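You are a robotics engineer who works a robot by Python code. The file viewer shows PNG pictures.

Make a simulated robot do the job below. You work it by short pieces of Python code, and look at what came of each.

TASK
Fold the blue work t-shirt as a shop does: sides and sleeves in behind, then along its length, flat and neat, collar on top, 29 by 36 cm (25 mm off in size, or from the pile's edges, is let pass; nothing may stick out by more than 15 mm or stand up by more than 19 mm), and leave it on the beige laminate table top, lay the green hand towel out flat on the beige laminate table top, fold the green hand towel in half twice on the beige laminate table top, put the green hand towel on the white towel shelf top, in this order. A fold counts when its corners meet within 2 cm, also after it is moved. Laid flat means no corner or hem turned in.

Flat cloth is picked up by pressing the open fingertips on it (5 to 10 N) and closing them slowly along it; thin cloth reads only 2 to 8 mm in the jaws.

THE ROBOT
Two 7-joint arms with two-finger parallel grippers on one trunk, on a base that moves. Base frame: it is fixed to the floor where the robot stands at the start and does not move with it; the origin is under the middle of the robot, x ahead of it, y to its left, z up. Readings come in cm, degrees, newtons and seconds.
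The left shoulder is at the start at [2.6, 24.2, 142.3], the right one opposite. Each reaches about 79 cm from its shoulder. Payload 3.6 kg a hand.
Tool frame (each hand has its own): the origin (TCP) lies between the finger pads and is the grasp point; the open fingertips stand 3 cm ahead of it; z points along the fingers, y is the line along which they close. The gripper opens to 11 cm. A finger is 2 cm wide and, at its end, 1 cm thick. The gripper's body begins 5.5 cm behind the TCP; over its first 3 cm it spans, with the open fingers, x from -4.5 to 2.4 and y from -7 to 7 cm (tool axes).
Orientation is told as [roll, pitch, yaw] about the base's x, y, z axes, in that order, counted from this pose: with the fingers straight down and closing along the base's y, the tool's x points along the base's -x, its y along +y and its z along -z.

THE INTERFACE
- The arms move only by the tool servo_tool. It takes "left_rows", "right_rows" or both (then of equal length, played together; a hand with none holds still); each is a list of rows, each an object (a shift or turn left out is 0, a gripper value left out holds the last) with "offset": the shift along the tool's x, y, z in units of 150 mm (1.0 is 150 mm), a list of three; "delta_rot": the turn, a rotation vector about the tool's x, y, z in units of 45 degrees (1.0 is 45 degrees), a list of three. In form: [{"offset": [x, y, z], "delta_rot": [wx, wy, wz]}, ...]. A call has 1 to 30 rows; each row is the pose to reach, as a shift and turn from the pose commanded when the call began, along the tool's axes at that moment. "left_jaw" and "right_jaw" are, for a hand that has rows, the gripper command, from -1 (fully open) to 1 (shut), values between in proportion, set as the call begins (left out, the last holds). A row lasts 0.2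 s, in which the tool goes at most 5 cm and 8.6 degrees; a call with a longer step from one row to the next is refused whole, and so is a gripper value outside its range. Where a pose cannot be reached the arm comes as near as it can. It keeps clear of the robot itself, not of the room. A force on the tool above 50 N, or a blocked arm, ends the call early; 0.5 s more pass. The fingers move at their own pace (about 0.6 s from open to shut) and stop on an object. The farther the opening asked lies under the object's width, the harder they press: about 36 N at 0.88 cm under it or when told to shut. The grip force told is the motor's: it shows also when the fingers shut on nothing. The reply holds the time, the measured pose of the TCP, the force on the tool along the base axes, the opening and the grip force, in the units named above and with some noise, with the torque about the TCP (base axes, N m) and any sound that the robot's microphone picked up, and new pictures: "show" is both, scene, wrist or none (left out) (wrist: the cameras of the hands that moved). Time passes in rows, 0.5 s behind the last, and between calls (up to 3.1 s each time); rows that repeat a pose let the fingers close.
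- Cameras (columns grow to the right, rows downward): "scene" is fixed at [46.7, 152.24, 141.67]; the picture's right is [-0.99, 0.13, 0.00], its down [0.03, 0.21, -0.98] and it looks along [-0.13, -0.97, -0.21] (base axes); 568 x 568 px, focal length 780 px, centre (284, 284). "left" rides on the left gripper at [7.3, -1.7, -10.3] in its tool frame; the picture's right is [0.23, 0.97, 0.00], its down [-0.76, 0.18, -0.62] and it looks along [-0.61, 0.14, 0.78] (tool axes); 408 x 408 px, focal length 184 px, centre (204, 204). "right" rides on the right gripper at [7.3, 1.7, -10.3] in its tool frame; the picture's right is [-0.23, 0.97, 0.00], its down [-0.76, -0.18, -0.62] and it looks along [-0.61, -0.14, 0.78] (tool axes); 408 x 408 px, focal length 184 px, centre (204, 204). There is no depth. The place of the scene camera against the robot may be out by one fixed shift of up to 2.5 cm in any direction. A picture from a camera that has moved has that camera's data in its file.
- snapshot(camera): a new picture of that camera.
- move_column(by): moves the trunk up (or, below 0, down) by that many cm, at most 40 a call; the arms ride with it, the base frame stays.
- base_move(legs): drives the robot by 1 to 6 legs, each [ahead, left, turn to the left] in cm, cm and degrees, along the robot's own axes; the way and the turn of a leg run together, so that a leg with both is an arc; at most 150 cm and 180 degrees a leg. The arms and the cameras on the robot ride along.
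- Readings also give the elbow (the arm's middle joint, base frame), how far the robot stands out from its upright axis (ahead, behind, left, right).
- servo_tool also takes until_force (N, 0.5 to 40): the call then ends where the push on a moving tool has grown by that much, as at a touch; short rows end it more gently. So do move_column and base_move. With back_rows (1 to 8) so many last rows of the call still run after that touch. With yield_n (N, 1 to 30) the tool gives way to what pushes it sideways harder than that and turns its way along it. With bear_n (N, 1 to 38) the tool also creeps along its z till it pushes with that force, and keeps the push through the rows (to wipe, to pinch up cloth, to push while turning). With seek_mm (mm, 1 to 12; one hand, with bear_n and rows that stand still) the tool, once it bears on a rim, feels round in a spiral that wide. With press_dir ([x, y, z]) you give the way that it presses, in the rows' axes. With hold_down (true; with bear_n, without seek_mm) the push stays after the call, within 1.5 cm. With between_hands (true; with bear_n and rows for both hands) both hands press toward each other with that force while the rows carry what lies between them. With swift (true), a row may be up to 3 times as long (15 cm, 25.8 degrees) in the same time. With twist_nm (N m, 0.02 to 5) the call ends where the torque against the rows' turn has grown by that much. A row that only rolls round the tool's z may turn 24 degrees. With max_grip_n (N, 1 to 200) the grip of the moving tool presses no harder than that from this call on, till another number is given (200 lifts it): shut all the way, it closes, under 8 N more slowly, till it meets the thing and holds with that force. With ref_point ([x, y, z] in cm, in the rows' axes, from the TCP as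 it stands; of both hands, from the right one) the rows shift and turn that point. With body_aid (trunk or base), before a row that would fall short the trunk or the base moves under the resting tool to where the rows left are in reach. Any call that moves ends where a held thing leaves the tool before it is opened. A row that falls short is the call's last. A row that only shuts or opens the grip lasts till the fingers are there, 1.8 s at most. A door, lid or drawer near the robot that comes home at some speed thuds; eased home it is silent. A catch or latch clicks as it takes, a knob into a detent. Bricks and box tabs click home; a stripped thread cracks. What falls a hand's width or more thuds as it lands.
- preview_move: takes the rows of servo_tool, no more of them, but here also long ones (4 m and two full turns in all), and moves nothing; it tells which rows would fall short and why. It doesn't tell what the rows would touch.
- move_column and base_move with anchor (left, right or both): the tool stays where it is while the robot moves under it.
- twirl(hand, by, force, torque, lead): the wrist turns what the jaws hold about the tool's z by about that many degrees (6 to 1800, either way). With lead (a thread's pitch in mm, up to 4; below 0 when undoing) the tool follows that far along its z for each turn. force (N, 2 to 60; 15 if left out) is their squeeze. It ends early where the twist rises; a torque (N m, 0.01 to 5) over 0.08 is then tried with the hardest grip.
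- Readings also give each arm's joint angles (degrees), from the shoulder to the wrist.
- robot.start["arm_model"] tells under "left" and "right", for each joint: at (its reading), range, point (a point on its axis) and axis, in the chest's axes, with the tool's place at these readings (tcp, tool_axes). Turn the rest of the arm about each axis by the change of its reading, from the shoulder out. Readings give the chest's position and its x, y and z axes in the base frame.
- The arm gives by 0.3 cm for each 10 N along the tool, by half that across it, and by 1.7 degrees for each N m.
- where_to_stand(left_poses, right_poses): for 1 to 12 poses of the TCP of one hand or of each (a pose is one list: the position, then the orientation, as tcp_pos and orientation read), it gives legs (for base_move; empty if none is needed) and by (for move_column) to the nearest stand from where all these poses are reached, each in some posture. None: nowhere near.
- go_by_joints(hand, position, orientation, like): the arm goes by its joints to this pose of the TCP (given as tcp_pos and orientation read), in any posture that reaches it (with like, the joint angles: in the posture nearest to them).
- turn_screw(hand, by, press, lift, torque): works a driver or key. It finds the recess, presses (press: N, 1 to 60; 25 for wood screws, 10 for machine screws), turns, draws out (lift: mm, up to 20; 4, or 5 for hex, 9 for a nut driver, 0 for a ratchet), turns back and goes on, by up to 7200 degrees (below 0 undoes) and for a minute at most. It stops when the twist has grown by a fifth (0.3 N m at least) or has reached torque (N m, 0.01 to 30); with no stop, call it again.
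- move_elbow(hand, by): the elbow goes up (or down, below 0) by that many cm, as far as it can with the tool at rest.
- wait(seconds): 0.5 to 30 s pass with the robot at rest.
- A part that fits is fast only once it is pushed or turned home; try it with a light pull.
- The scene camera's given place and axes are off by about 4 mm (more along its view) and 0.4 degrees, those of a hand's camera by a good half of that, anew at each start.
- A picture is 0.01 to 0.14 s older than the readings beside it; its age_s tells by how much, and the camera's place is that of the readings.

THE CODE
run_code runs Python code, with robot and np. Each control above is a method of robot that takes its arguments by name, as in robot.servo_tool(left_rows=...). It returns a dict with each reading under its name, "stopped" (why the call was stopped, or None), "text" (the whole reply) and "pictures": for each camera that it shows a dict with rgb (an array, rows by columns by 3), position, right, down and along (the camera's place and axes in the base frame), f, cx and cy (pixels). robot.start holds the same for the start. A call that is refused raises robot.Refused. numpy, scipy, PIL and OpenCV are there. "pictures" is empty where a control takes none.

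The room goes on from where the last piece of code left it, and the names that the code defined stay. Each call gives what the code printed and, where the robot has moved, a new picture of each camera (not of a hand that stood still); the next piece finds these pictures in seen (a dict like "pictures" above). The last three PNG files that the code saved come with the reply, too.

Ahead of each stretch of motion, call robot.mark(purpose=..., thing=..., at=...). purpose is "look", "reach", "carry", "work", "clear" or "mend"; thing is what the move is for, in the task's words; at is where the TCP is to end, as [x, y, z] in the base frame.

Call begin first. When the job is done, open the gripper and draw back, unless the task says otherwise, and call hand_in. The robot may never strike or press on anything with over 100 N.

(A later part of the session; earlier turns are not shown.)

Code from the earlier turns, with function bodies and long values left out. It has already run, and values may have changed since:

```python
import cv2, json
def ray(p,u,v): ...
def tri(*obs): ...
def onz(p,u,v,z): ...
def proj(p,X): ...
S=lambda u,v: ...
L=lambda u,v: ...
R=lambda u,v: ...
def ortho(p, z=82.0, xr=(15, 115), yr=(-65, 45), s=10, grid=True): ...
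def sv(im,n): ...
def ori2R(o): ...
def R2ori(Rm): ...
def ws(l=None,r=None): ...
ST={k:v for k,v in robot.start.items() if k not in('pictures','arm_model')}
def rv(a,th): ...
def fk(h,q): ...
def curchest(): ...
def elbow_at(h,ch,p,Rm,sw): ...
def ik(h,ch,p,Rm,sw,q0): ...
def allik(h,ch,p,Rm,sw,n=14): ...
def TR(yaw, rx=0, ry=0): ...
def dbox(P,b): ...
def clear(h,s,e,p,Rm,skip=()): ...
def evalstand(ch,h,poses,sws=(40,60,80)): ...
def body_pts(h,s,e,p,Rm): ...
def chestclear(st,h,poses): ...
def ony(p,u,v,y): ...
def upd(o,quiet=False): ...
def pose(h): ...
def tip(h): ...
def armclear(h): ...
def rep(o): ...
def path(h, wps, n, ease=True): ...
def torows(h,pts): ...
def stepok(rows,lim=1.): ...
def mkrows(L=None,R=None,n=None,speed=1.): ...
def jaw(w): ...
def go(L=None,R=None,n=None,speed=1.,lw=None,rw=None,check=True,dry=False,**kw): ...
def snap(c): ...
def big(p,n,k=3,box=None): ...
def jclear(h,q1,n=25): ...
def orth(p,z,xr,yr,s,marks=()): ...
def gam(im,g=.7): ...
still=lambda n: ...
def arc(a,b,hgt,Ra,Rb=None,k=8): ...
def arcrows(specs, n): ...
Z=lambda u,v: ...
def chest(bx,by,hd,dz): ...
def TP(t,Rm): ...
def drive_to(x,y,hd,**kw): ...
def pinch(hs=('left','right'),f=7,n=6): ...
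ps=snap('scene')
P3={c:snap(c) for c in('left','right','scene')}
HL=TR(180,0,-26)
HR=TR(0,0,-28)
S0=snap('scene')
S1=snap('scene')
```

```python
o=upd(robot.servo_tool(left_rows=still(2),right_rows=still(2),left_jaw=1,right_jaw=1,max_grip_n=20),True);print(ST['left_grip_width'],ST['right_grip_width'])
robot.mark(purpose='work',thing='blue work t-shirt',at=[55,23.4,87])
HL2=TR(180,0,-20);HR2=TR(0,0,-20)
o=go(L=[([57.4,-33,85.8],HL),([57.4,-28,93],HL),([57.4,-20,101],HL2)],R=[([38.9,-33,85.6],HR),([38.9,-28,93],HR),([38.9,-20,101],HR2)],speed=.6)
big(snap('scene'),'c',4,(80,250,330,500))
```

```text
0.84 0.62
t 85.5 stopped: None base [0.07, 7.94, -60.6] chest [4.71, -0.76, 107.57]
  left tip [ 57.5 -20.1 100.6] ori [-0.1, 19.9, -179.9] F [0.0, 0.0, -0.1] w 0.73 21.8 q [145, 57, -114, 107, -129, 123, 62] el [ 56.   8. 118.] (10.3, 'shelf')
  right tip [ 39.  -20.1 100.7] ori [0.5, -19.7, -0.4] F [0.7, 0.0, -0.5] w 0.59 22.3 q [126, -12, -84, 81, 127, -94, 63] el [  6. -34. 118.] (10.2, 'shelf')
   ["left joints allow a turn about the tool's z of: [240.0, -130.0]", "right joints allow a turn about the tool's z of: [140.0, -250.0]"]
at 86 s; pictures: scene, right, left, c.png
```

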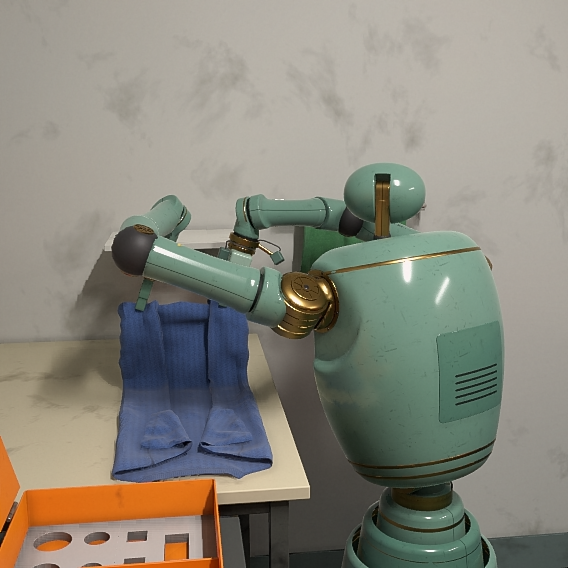

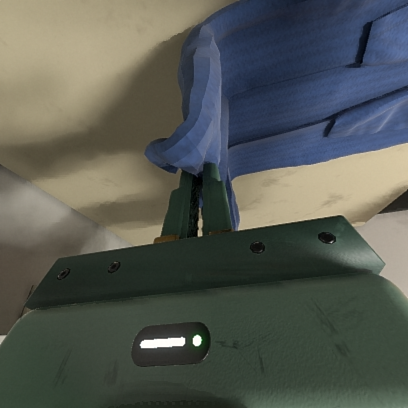

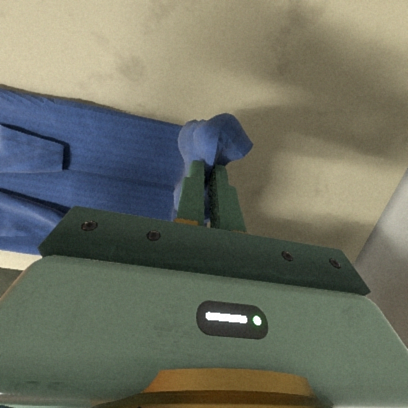

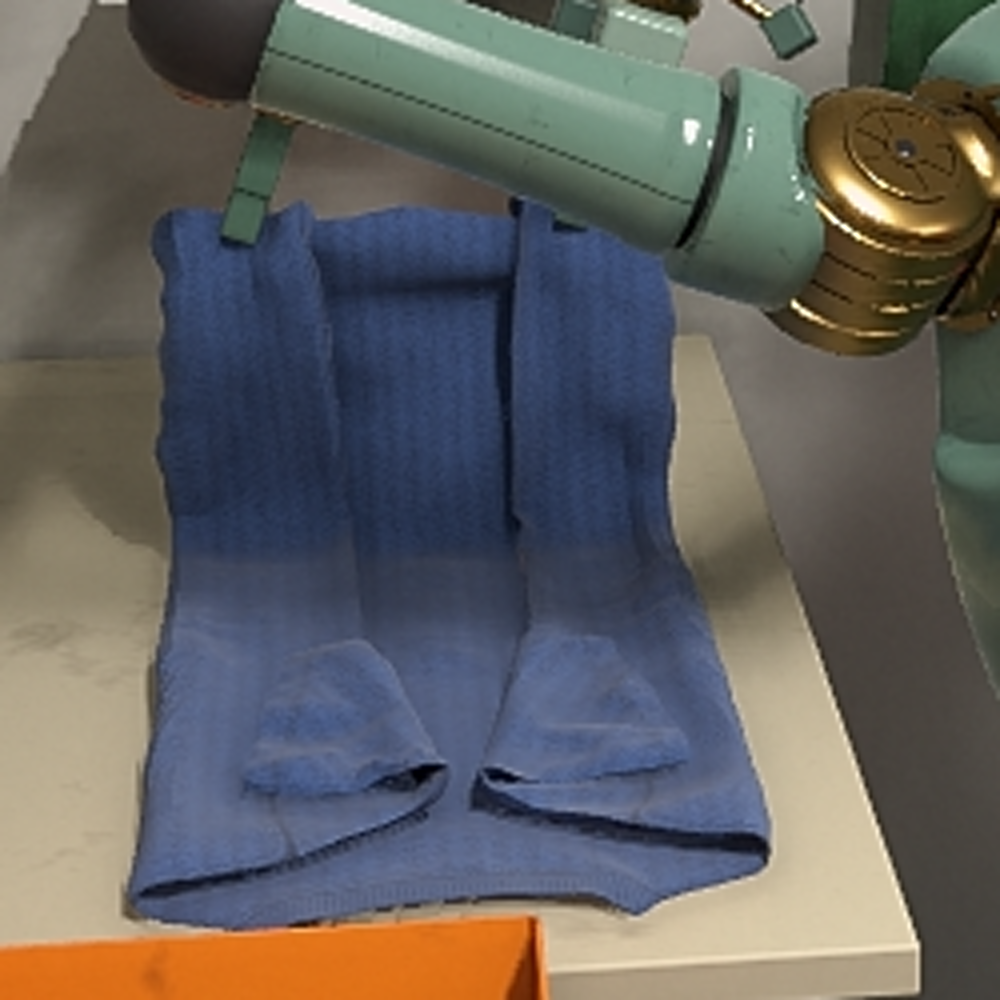

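```python
o=drive_to(-1.2,43.5,-60.6)
HL3=TR(180,0,-12);HR3=TR(0,0,-12)
o=go(L=[([56.3,19.5,94.5],TR(180,0,-16)),([56.3,23.0,85.2],HL3)],R=[([37.8,19.5,94.5],TR(0,0,-16)),([37.8,23.0,85.2],HR3)],speed=.5)
ps=snap('scene');big(ps,'c',5,(90,330,300,510))
sv(gam(orth(snap('left'),83.2,(42,68),(4,36),28)),'a');sv(gam(orth(snap('right'),83.2,(26,56),(4,36),28)),'b')
```

```text
t 88.7 stopped: None base [-1.34, 43.09, -60.4] chest [3.36, 34.91, 107.57]
  left tip [ 56.1  15.7 100.6] ori [-0.2, 19.9, -179.8] F [-0.3, 0.2, -0.2] w 0.73 22.5 q [145, 57, -114, 107, -129, 124, 62] el [ 54.  44. 118.] (13.9, 'lid')
  right tip [ 37.8  15.6 100.7] ori [0.0, -19.7, -0.2] F [0.6, 0.1, -0.3] w 0.59 22.0 q [126, -12, -84, 81, 127, -94, 63] el [  5.   2. 118.] (27.4, 'box')
PREVIEW: 9 right hand would fall short: row 8, 9 (row 8: joint 2 at its end (1 is at the shoulder); short by 0.5 cm and 0.0 degrees; no clear posture reaches the last pose from here; it does with the base 0.0 cm ahead and 10.0 to the left; it does with the tool turned by [15.0, 0.0, 3.0] degrees about the base axes; with body_aid the robot looks for a place from which the rows are in reach)
Traceback (most recent call last):
  File "code43", line 4, in <module>
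    o=go(L=[([56.3,19.5,94.5],TR(180,0,-16)),([56.3,23.0,85.2],HL3)],R=[([37.8,19.5,94.5],TR(0,0,-16)),([37.8,23.0,85.2],HR3)],speed=.5)
  File "code10", line 51, in go
    raise RuntimeError('short')
RuntimeError: short
at 89 s; pictures: scene, right, left
```

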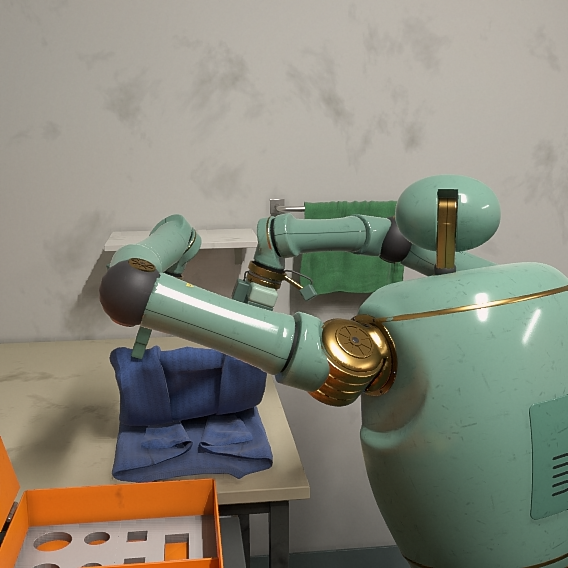

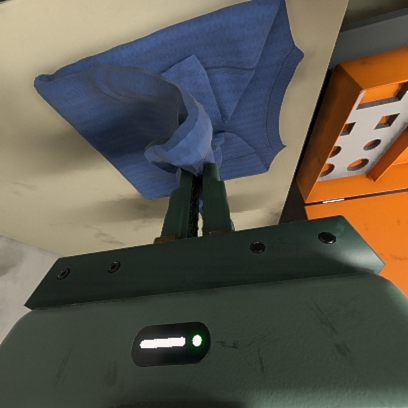

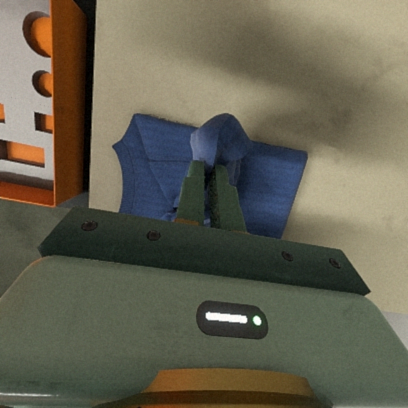

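```python
o=drive_to(-1,44,-38,anchor='both')
sv(gam(orth(snap('left'),82.4,(28,68),(-12,36),22)),'a');sv(gam(orth(snap('right'),82.4,(26,66),(-12,36),22)),'b')
HL3=TR(180,0,-12);HR3=TR(0,0,-12)
go(L=[([56.3,19.5,94.5],TR(180,0,-16)),([56.3,23.0,85.2],HL3),([56.3,30,84],HL3)],R=[([37.8,19.5,94.5],TR(0,0,-16)),([37.8,23.0,85.2],HR3),([37.8,30,84],HR3)],speed=.5,dry=True)
```

```text
t 92.8 stopped: None base [-0.78, 44.24, -38.0] chest [6.52, 38.16, 107.59]
  left tip [ 56.2  15.6 100.6] ori [-0.1, 19.8, -179.4] F [-0.5, 0.0, 0.0] w 0.73 22.1 q [131, 18, -103, 79, -122, 114, 59] el [ 49.  45. 120.] (19.4, 'lid')
  right tip [ 37.8  15.6 100.6] ori [-0.1, -19.7, -0.1] F [0.5, 0.0, -0.2] w 0.59 21.8 q [131, 19, -91, 108, 128, -93, 80] el [ 10.  -5. 120.] (27.3, 'box')
PREVIEW: 15 every row is in reach
at 93 s; pictures: scene, a.png, b.png
```

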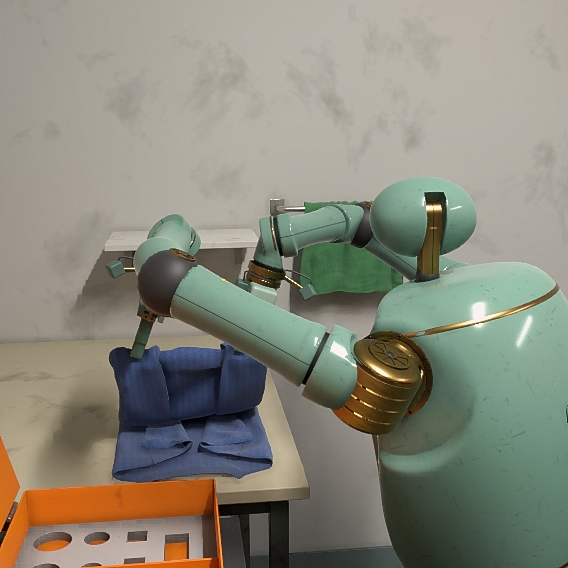

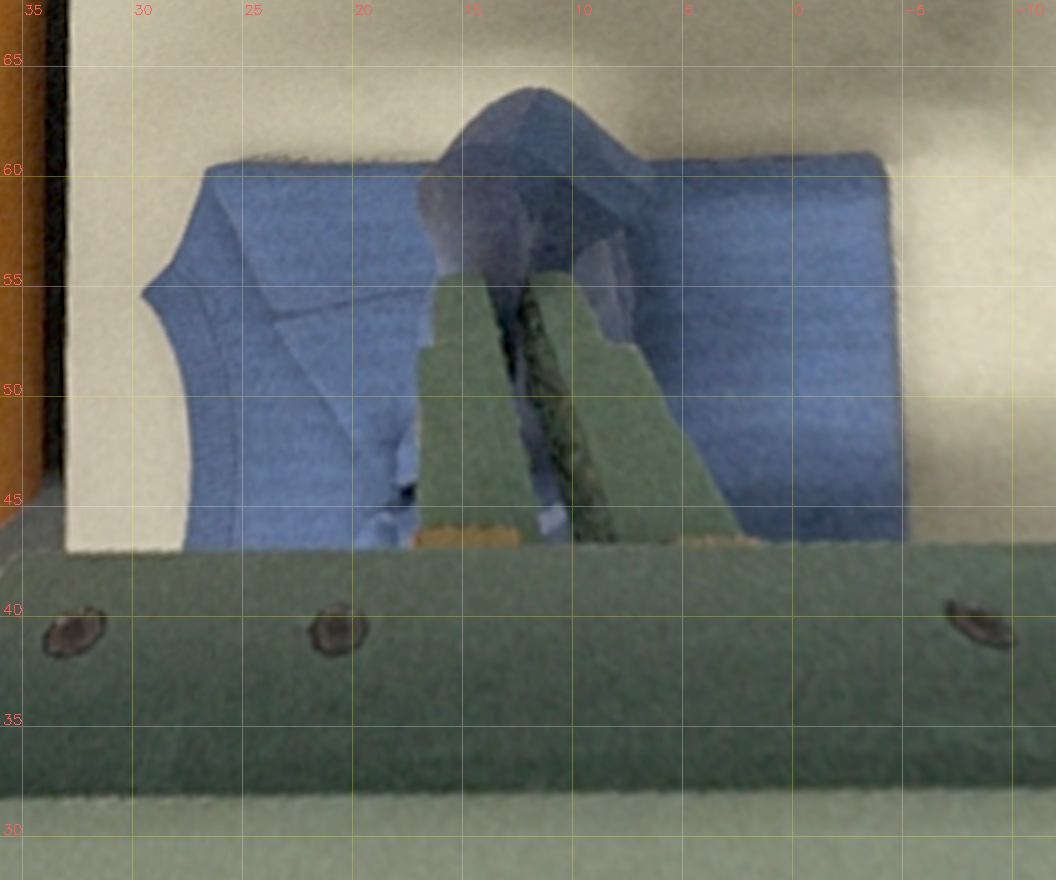

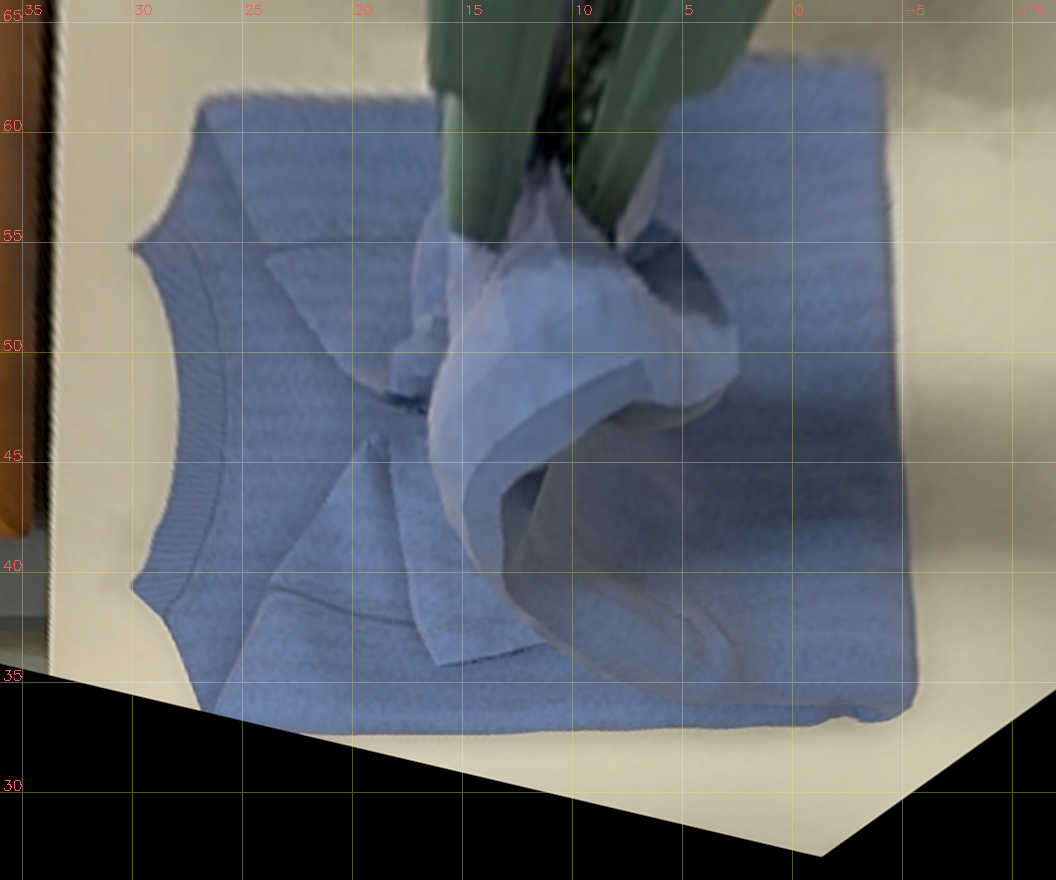

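```python
robot.mark(purpose='work',thing='blue work t-shirt',at=[55.6,23.0,87.6])
o=go(L=[([56.1,18,93],TR(180,0,-16)),([56.1,21.5,87.5],HL3),([56.1,23.0,84.7],HL3)],R=[([37.8,18,93],TR(0,0,-16)),([37.8,21.5,87.5],HR3),([37.8,23.0,84.7],HR3)],speed=.5)
ps=snap('scene');big(ps,'c',5,(90,330,300,510))
big(snap('left'),'a',3);big(snap('right'),'b',3)
```

```text
t 95.4 stopped: None base [-0.78, 44.24, -38.0] chest [6.53, 38.18, 107.6]
  left tip [56.1 23.  84.7] ori [0.1, 12.1, -180.0] F [-0.2, -0.2, 1.3] w 0.73 22.6 q [114, 35, -103, 98, -127, 100, 71] el [ 54.  52. 111.] (8.9, 'box')
  right tip [37.8 23.1 84.7] ori [-0.1, -12.1, 0.0] F [0.3, 0.0, 0.8] w 0.59 22.0 q [117, 4, -102, 107, 111, -84, 90] el [ 18.  -0. 113.] (10.4, 'box')
   ["left joints allow a turn about the tool's z of: [250.0, -120.0]", "right joints allow a turn about the tool's z of: [140.0, -290.0]"]
at 96 s; pictures: scene, right, left, c.png, a.png, b.png
```

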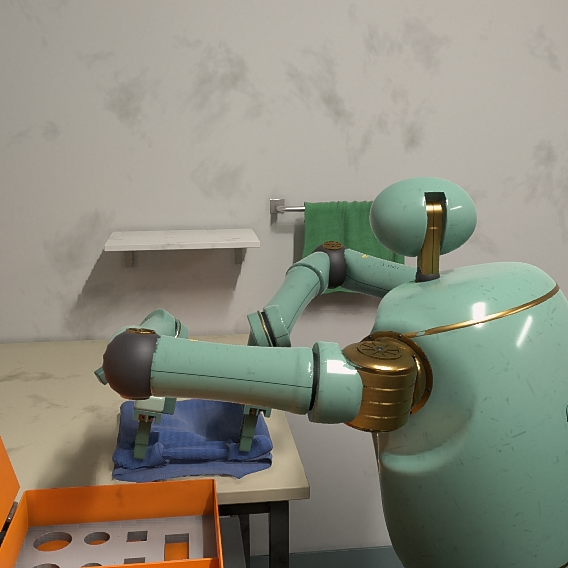

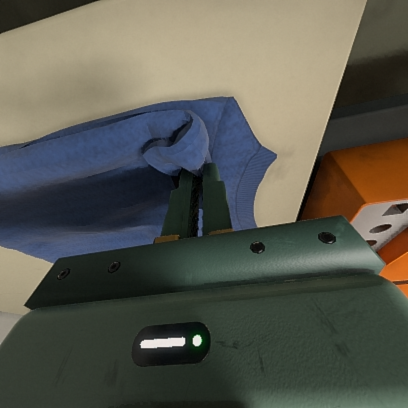

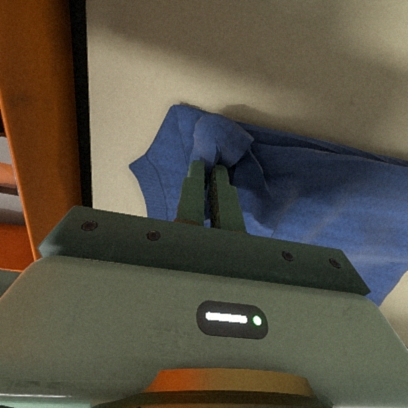

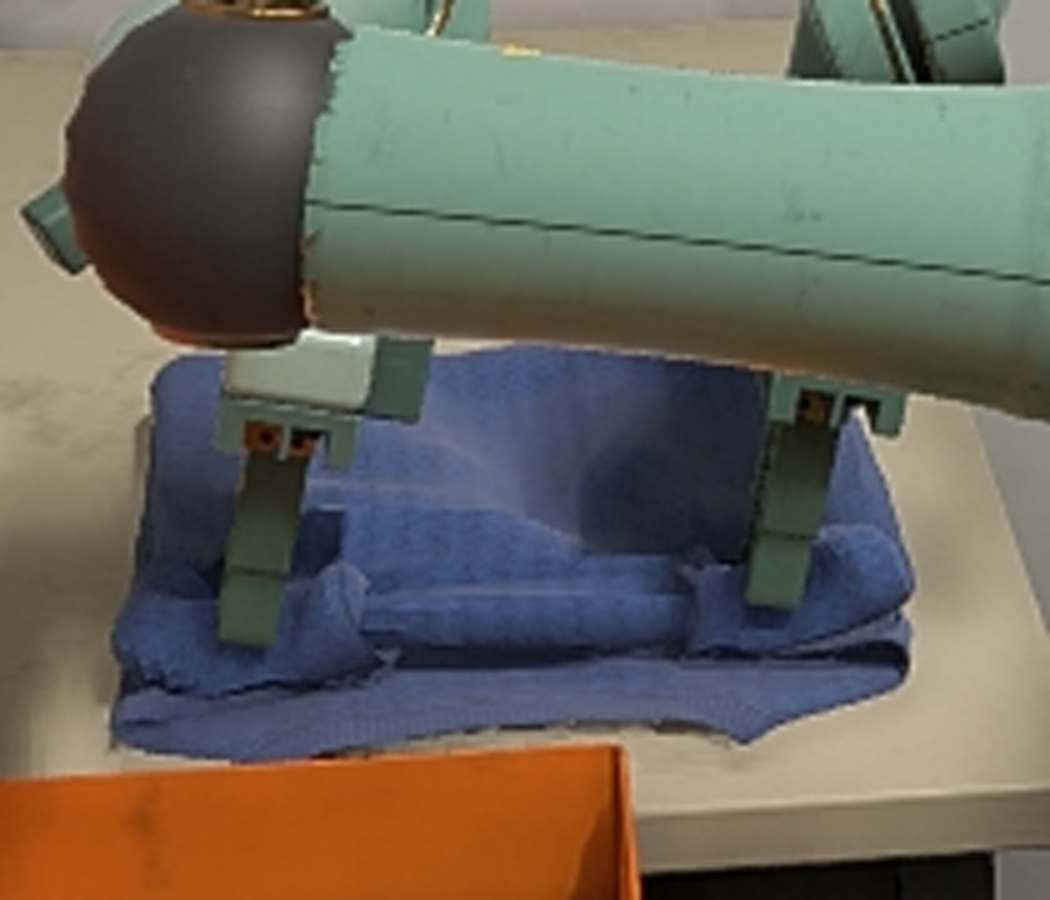

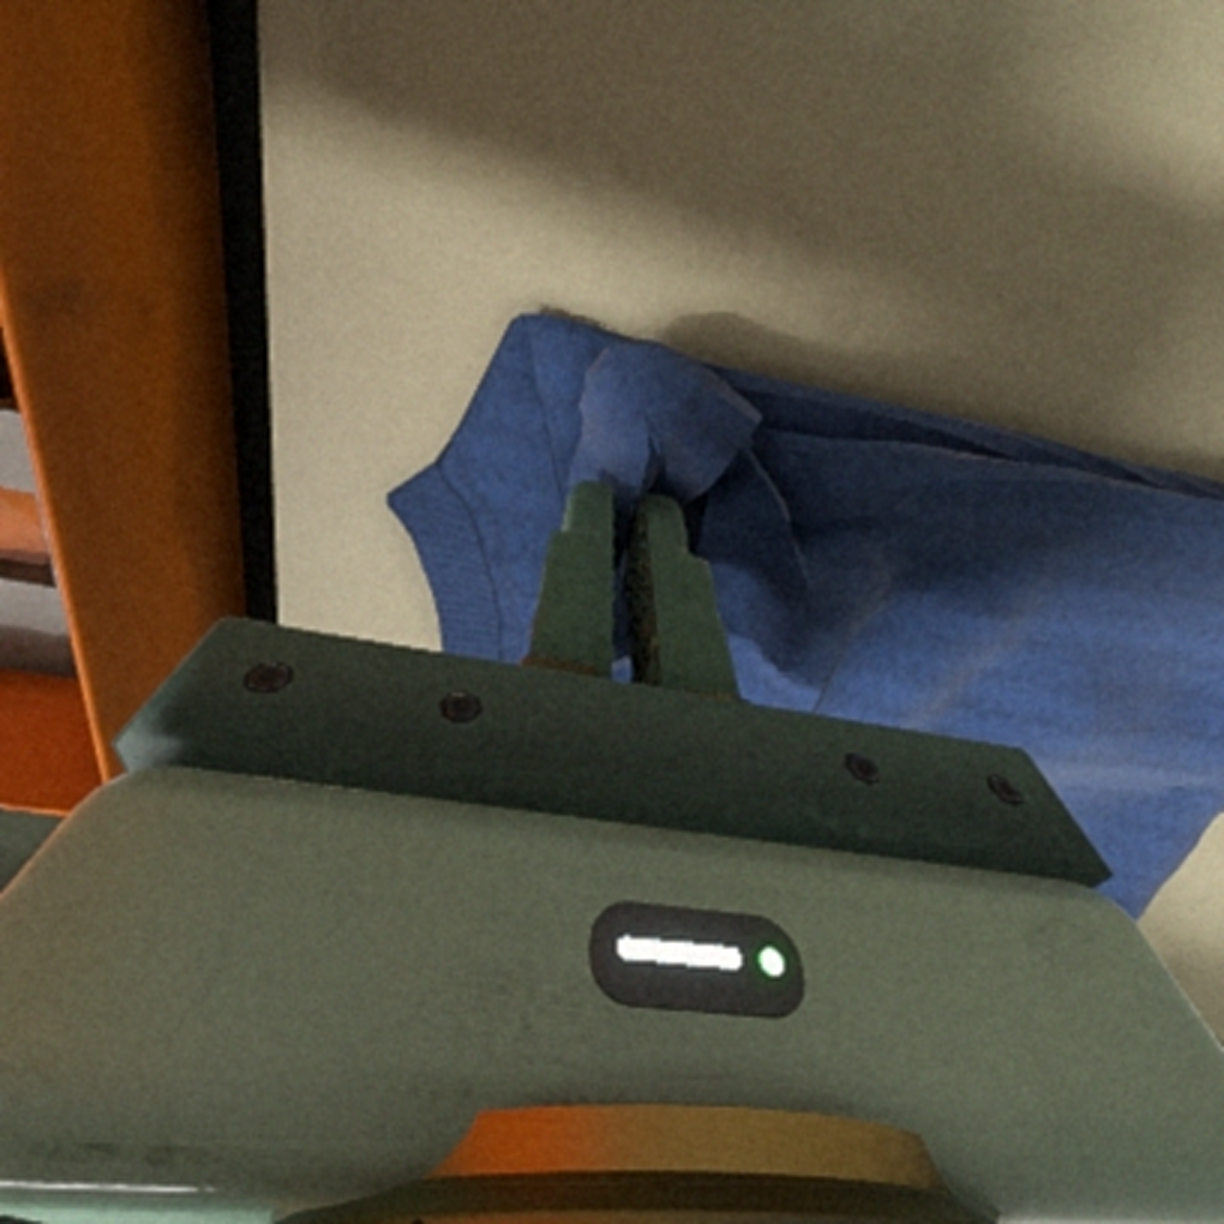

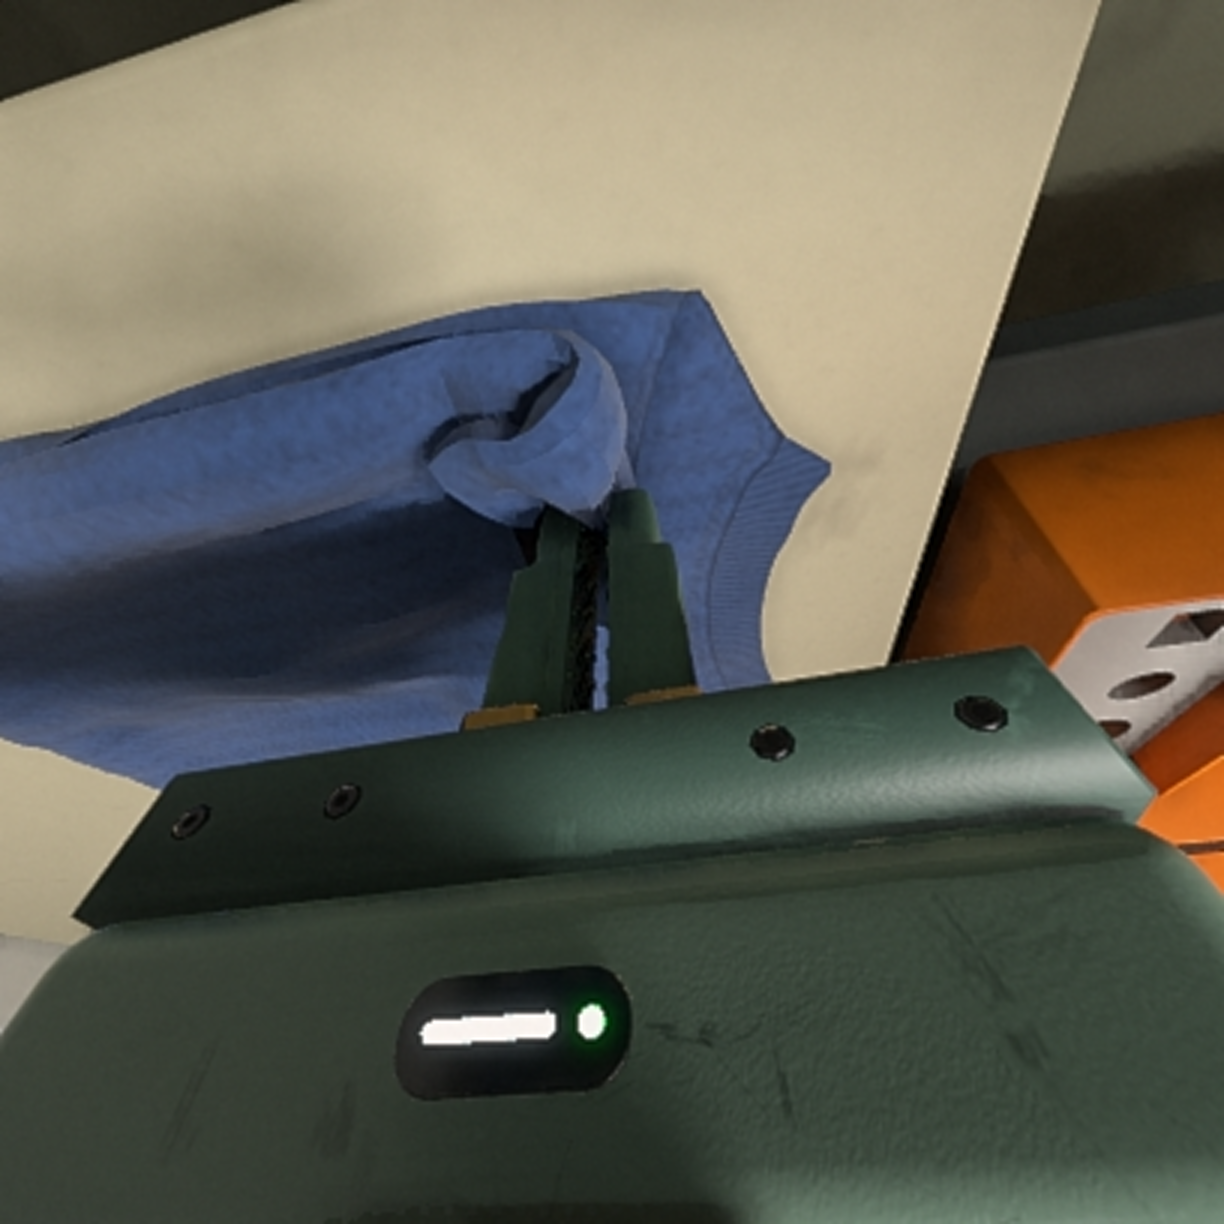

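```python
robot.mark(purpose='clear',thing='blue work t-shirt',at=[55.5,20,92])
tl,tr=tip('left'),tip('right')
rows=mkrows(L=[(tl+[0,-0.7,3],HL3),(tl+[0,-4,6],HL3)],R=[(tr+[0,-0.7,3],HR3),(tr+[0,-4,6],HR3)],n=5)
rows={k:still(2)+v for k,v in rows.items()}
o=upd(robot.servo_tool(**rows,left_jaw=jaw(5.5),right_jaw=jaw(5.5)),True)
ps=snap('scene');big(ps,'c',5,(90,330,300,510))
pl,pr=snap('left'),snap('right')
sv(gam(cv2.resize(pl['rgb'][50:260,60:330],None,fx=4,fy=4,interpolation=cv2.INTER_CUBIC)),'a');sv(gam(cv2.resize(pr['rgb'][50:260,90:360],None,fx=4,fy=4,interpolation=cv2.INTER_CUBIC)),'b')
```

```text
at 99 s; pictures: scene, right, left, c.png, a.png, b.png
```

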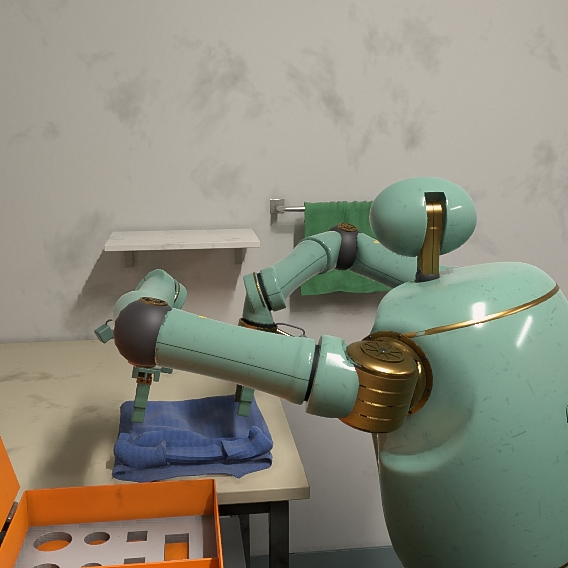

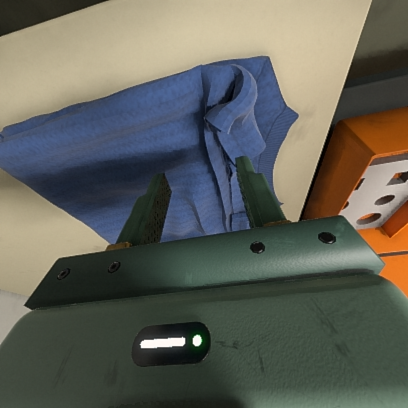

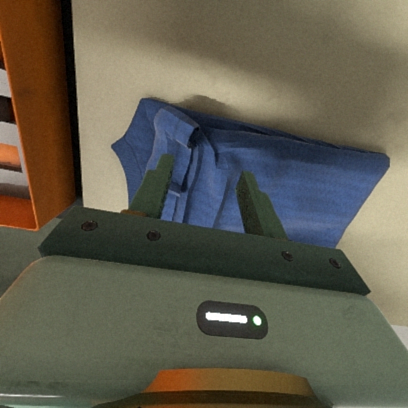

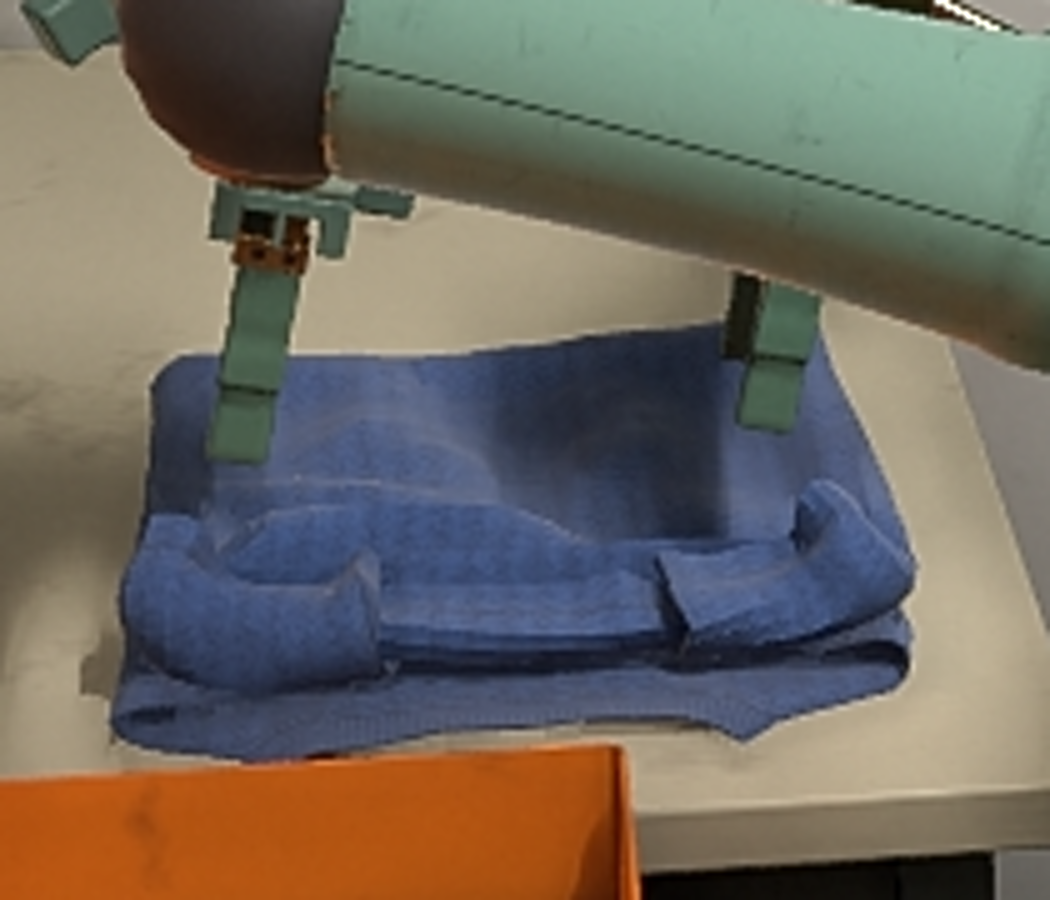

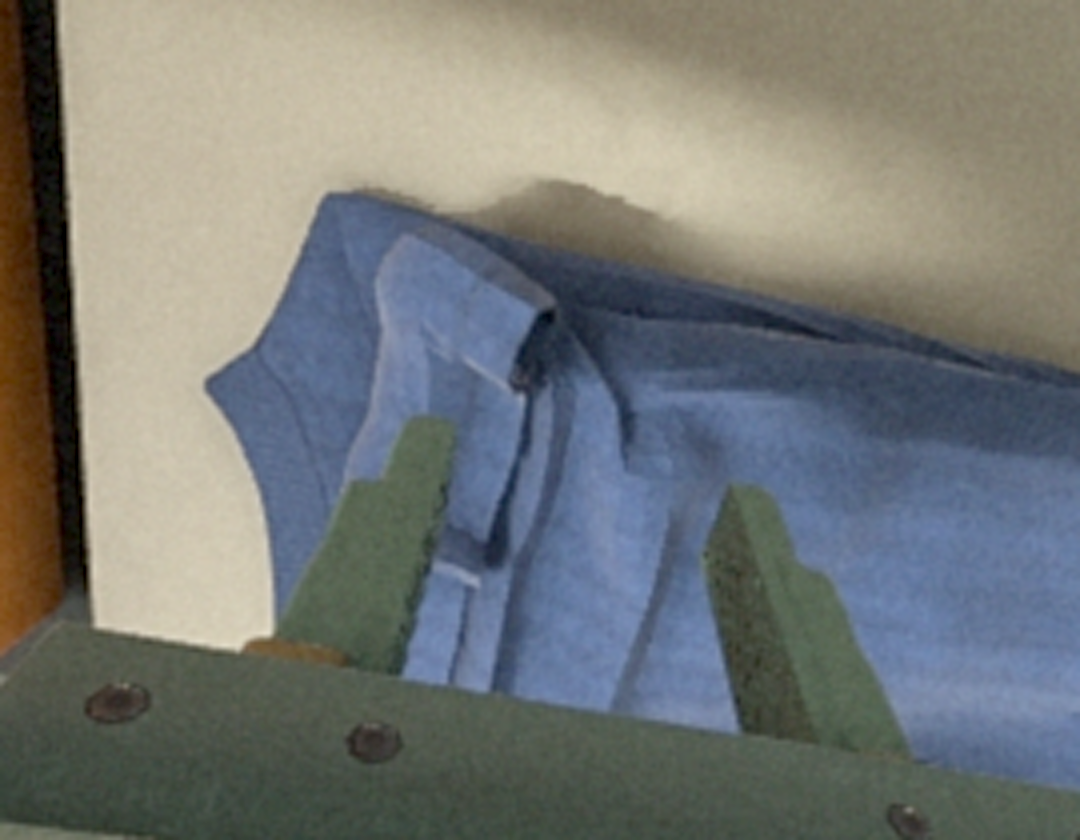

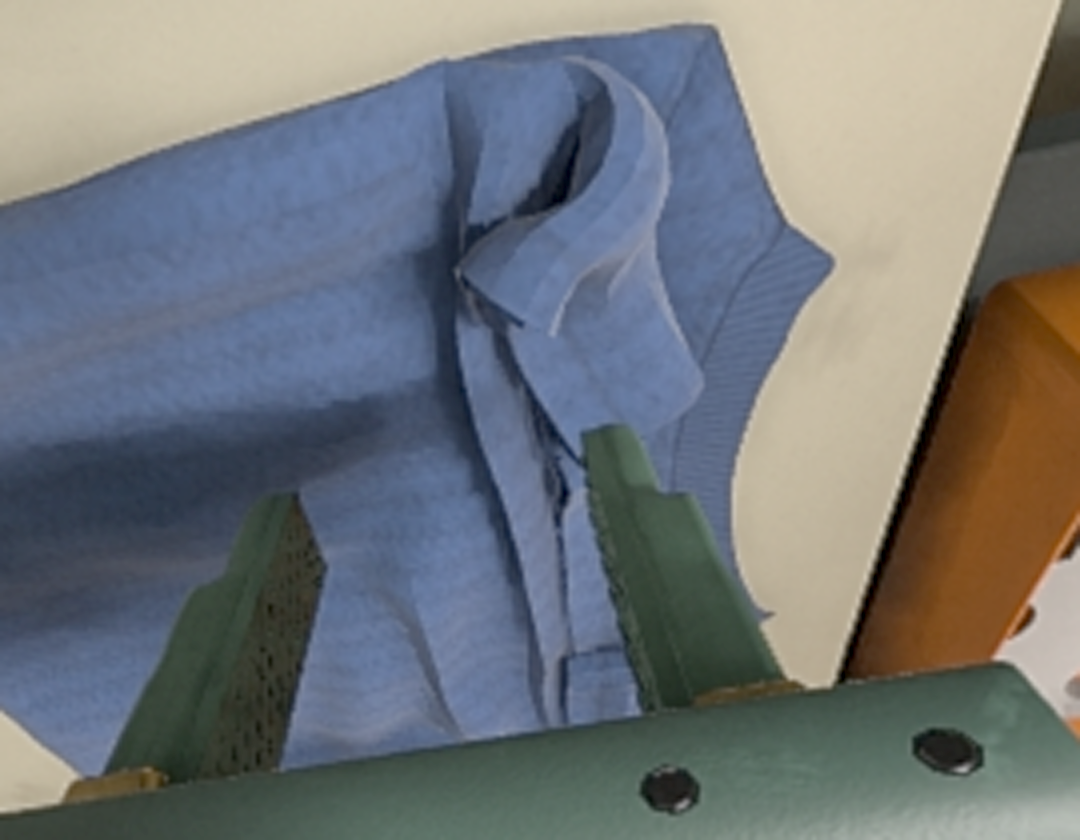

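```python
def shifted(p,d):
    q=dict(p);q['position']=np.array(p['position'])+np.array(d);return q
SD=[0.75,0,0.45]
pS=shifted(ps,SD)
Zs=lambda u,v:(pS,90+u/5,330+v/5);Lc=lambda u,v:(pl,60+u/4,50+v/4);Rc_=lambda u,v:(pr,90+u/4,50+v/4)
print('neck near',tri(Zs(745,742),Rc_(833,262)),'shoulder near',tri(Zs(905,665),Rc_(716,28)),'shoulder far',tri(Zs(112,722),Lc(330,195)))
print('near tail',tri(Zs(800,495),Rc_(460,272)),tri(Zs(830,485),Rc_(553,333)))
print('far tail',tri(Zs(150,520),Lc(553,305)),tri(Zs(195,520),Lc(520,388)))
print('far flap edge',tri(Zs(368,552),Lc(490,565)),'near flap edge',tri(Zs(658,555),Rc_(583,462)),tri(Zs(688,635),Rc_(700,390)))
print('fold far',tri(Zs(160,372),(pl,389,155)),'fold near',tri(Zs(815,322),(pr,2,128)))
sv(gam(orth(pl,84,(28,66),(-10,34),22)),'a');sv(gam(orth(pr,84,(28,66),(-10,34),22)),'b')
```

```text
neck near (array([39.2, 29.6, 82.4]), [0.12, 0.12]) shoulder near (array([33.2, 26. , 83.1]), [0.05, 0.05]) shoulder far (array([60.4, 26.1, 82.7]), [0.01, 0.01])
near tail (array([35.8, 19.7, 86.7]), [0.61, 0.61]) (array([35.7, 21.6, 88.3]), [0.32, 0.32])
far tail (array([59.4, 20. , 87.5]), [0.0, 0.0]) (array([57.7, 20.4, 87.6]), [0.15, 0.15])
far flap edge (array([52. , 20.3, 85.8]), [0.22, 0.22]) near flap edge (array([41.5, 22. , 85.9]), [0.07, 0.07]) (array([40.8, 25.5, 84.5]), [0.09, 0.09])
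fold far (array([60.9, -2.3, 84.6]), [0.16, 0.16]) fold near (array([33.1,  2. , 86.4]), [1.23, 1.23])
at 99 s; pictures: a.png, b.png
```

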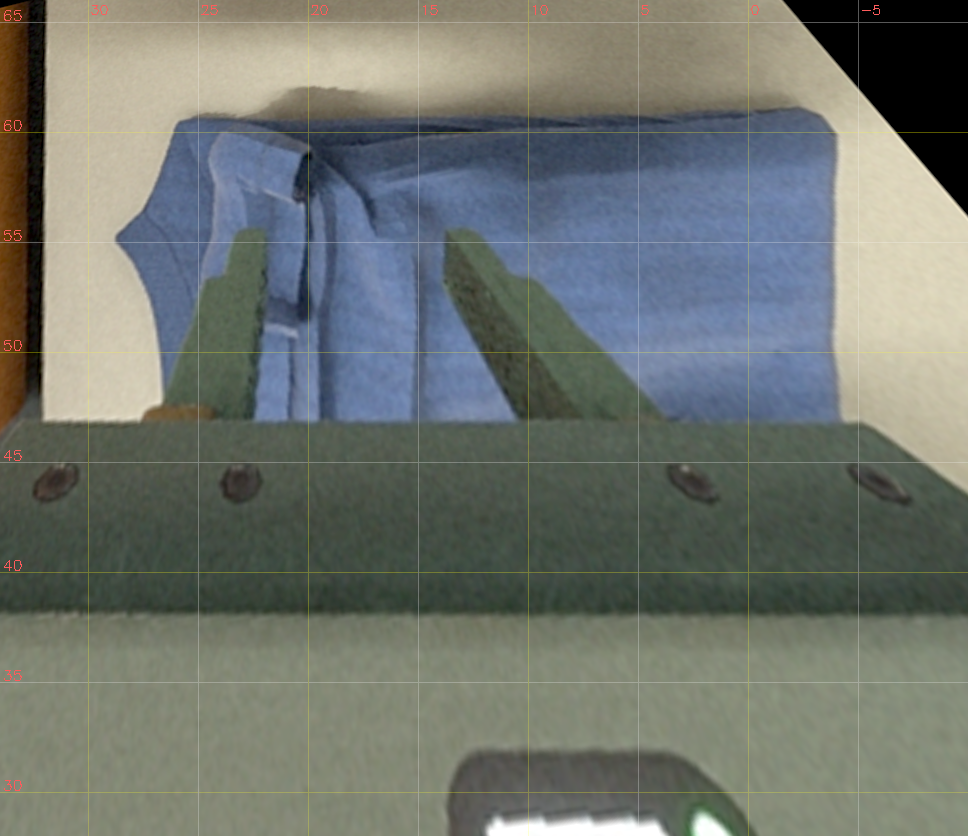

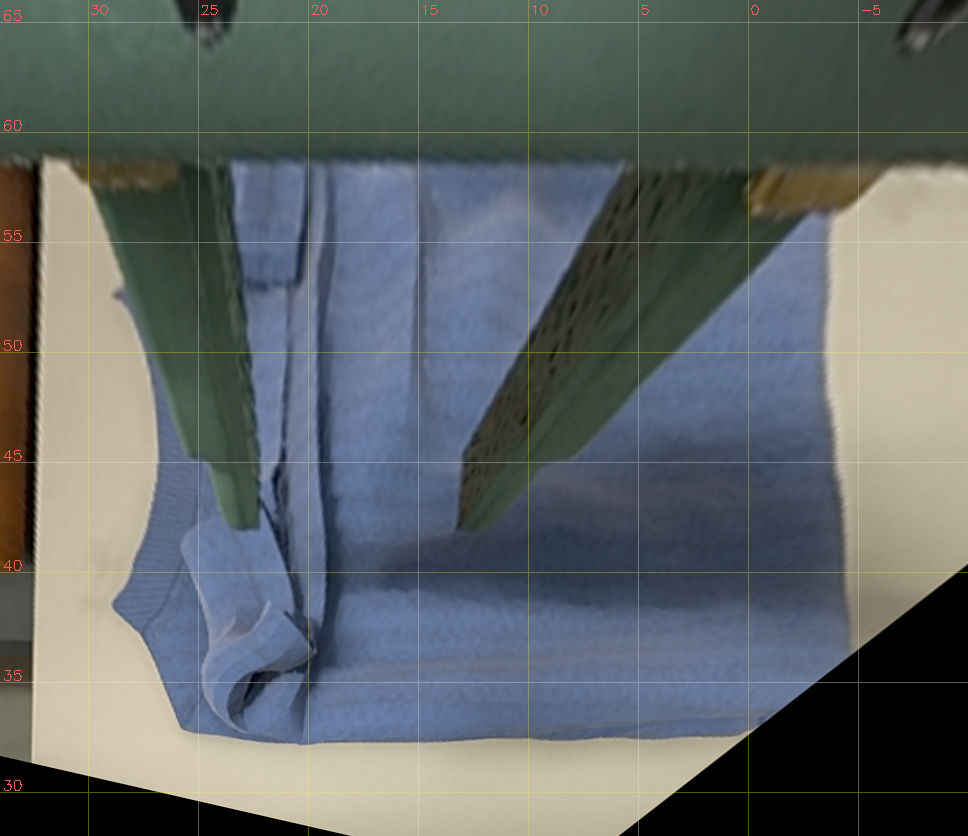

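```python
robot.mark(purpose='work',thing='blue work t-shirt',at=[57.7,30.3,87.2])
def sw_(x,Rm): return [([x,15.8,88.5],Rm),([x,16.3,85.7],Rm),([x,21,85.5],Rm),([x,26,84.9],Rm),([x,30.3,84.2],Rm),([x,29.5,88],Rm),([x,24,91],Rm)]
o=go(L=sw_(58.0,HL3),R=sw_(36.0,HR3),n=24,lw=0,rw=0)
ps=snap('scene');big(ps,'c',5,(90,330,300,510))
pl,pr=snap('left'),snap('right')
sv(gam(cv2.resize(pl['rgb'][30:260,90:408],None,fx=3.5,fy=3.5,interpolation=cv2.INTER_CUBIC)),'a');sv(gam(cv2.resize(pr['rgb'][30:260,0:320],None,fx=3.5,fy=3.5,interpolation=cv2.INTER_CUBIC)),'b')
```

```text
t 104.0 stopped: None base [-0.78, 44.24, -38.0] chest [6.52, 38.2, 107.64]
  left tip [58.  24.1 91. ] ori [-0.3, 11.9, 180.0] F [0.0, 0.0, 0.1] w 0.0 28.0 q [121, 36, -102, 96, -124, 107, 62] el [ 53.  53. 114.] (10.7, 'lid')
  right tip [36. 24. 91.] ori [0.2, -12.2, -0.2] F [0.0, 0.2, 0.2] w 0.0 18.3 q [123, 6, -96, 111, 121, -90, 94] el [ 17.  -1. 117.] (16.2, 'box')
   ["left joints allow a turn about the tool's z of: [240.0, -130.0]", "right joints allow a turn about the tool's z of: [130.0, -300.0]"]
at 104 s; pictures: scene, right, left, c.png, a.png, b.png
```

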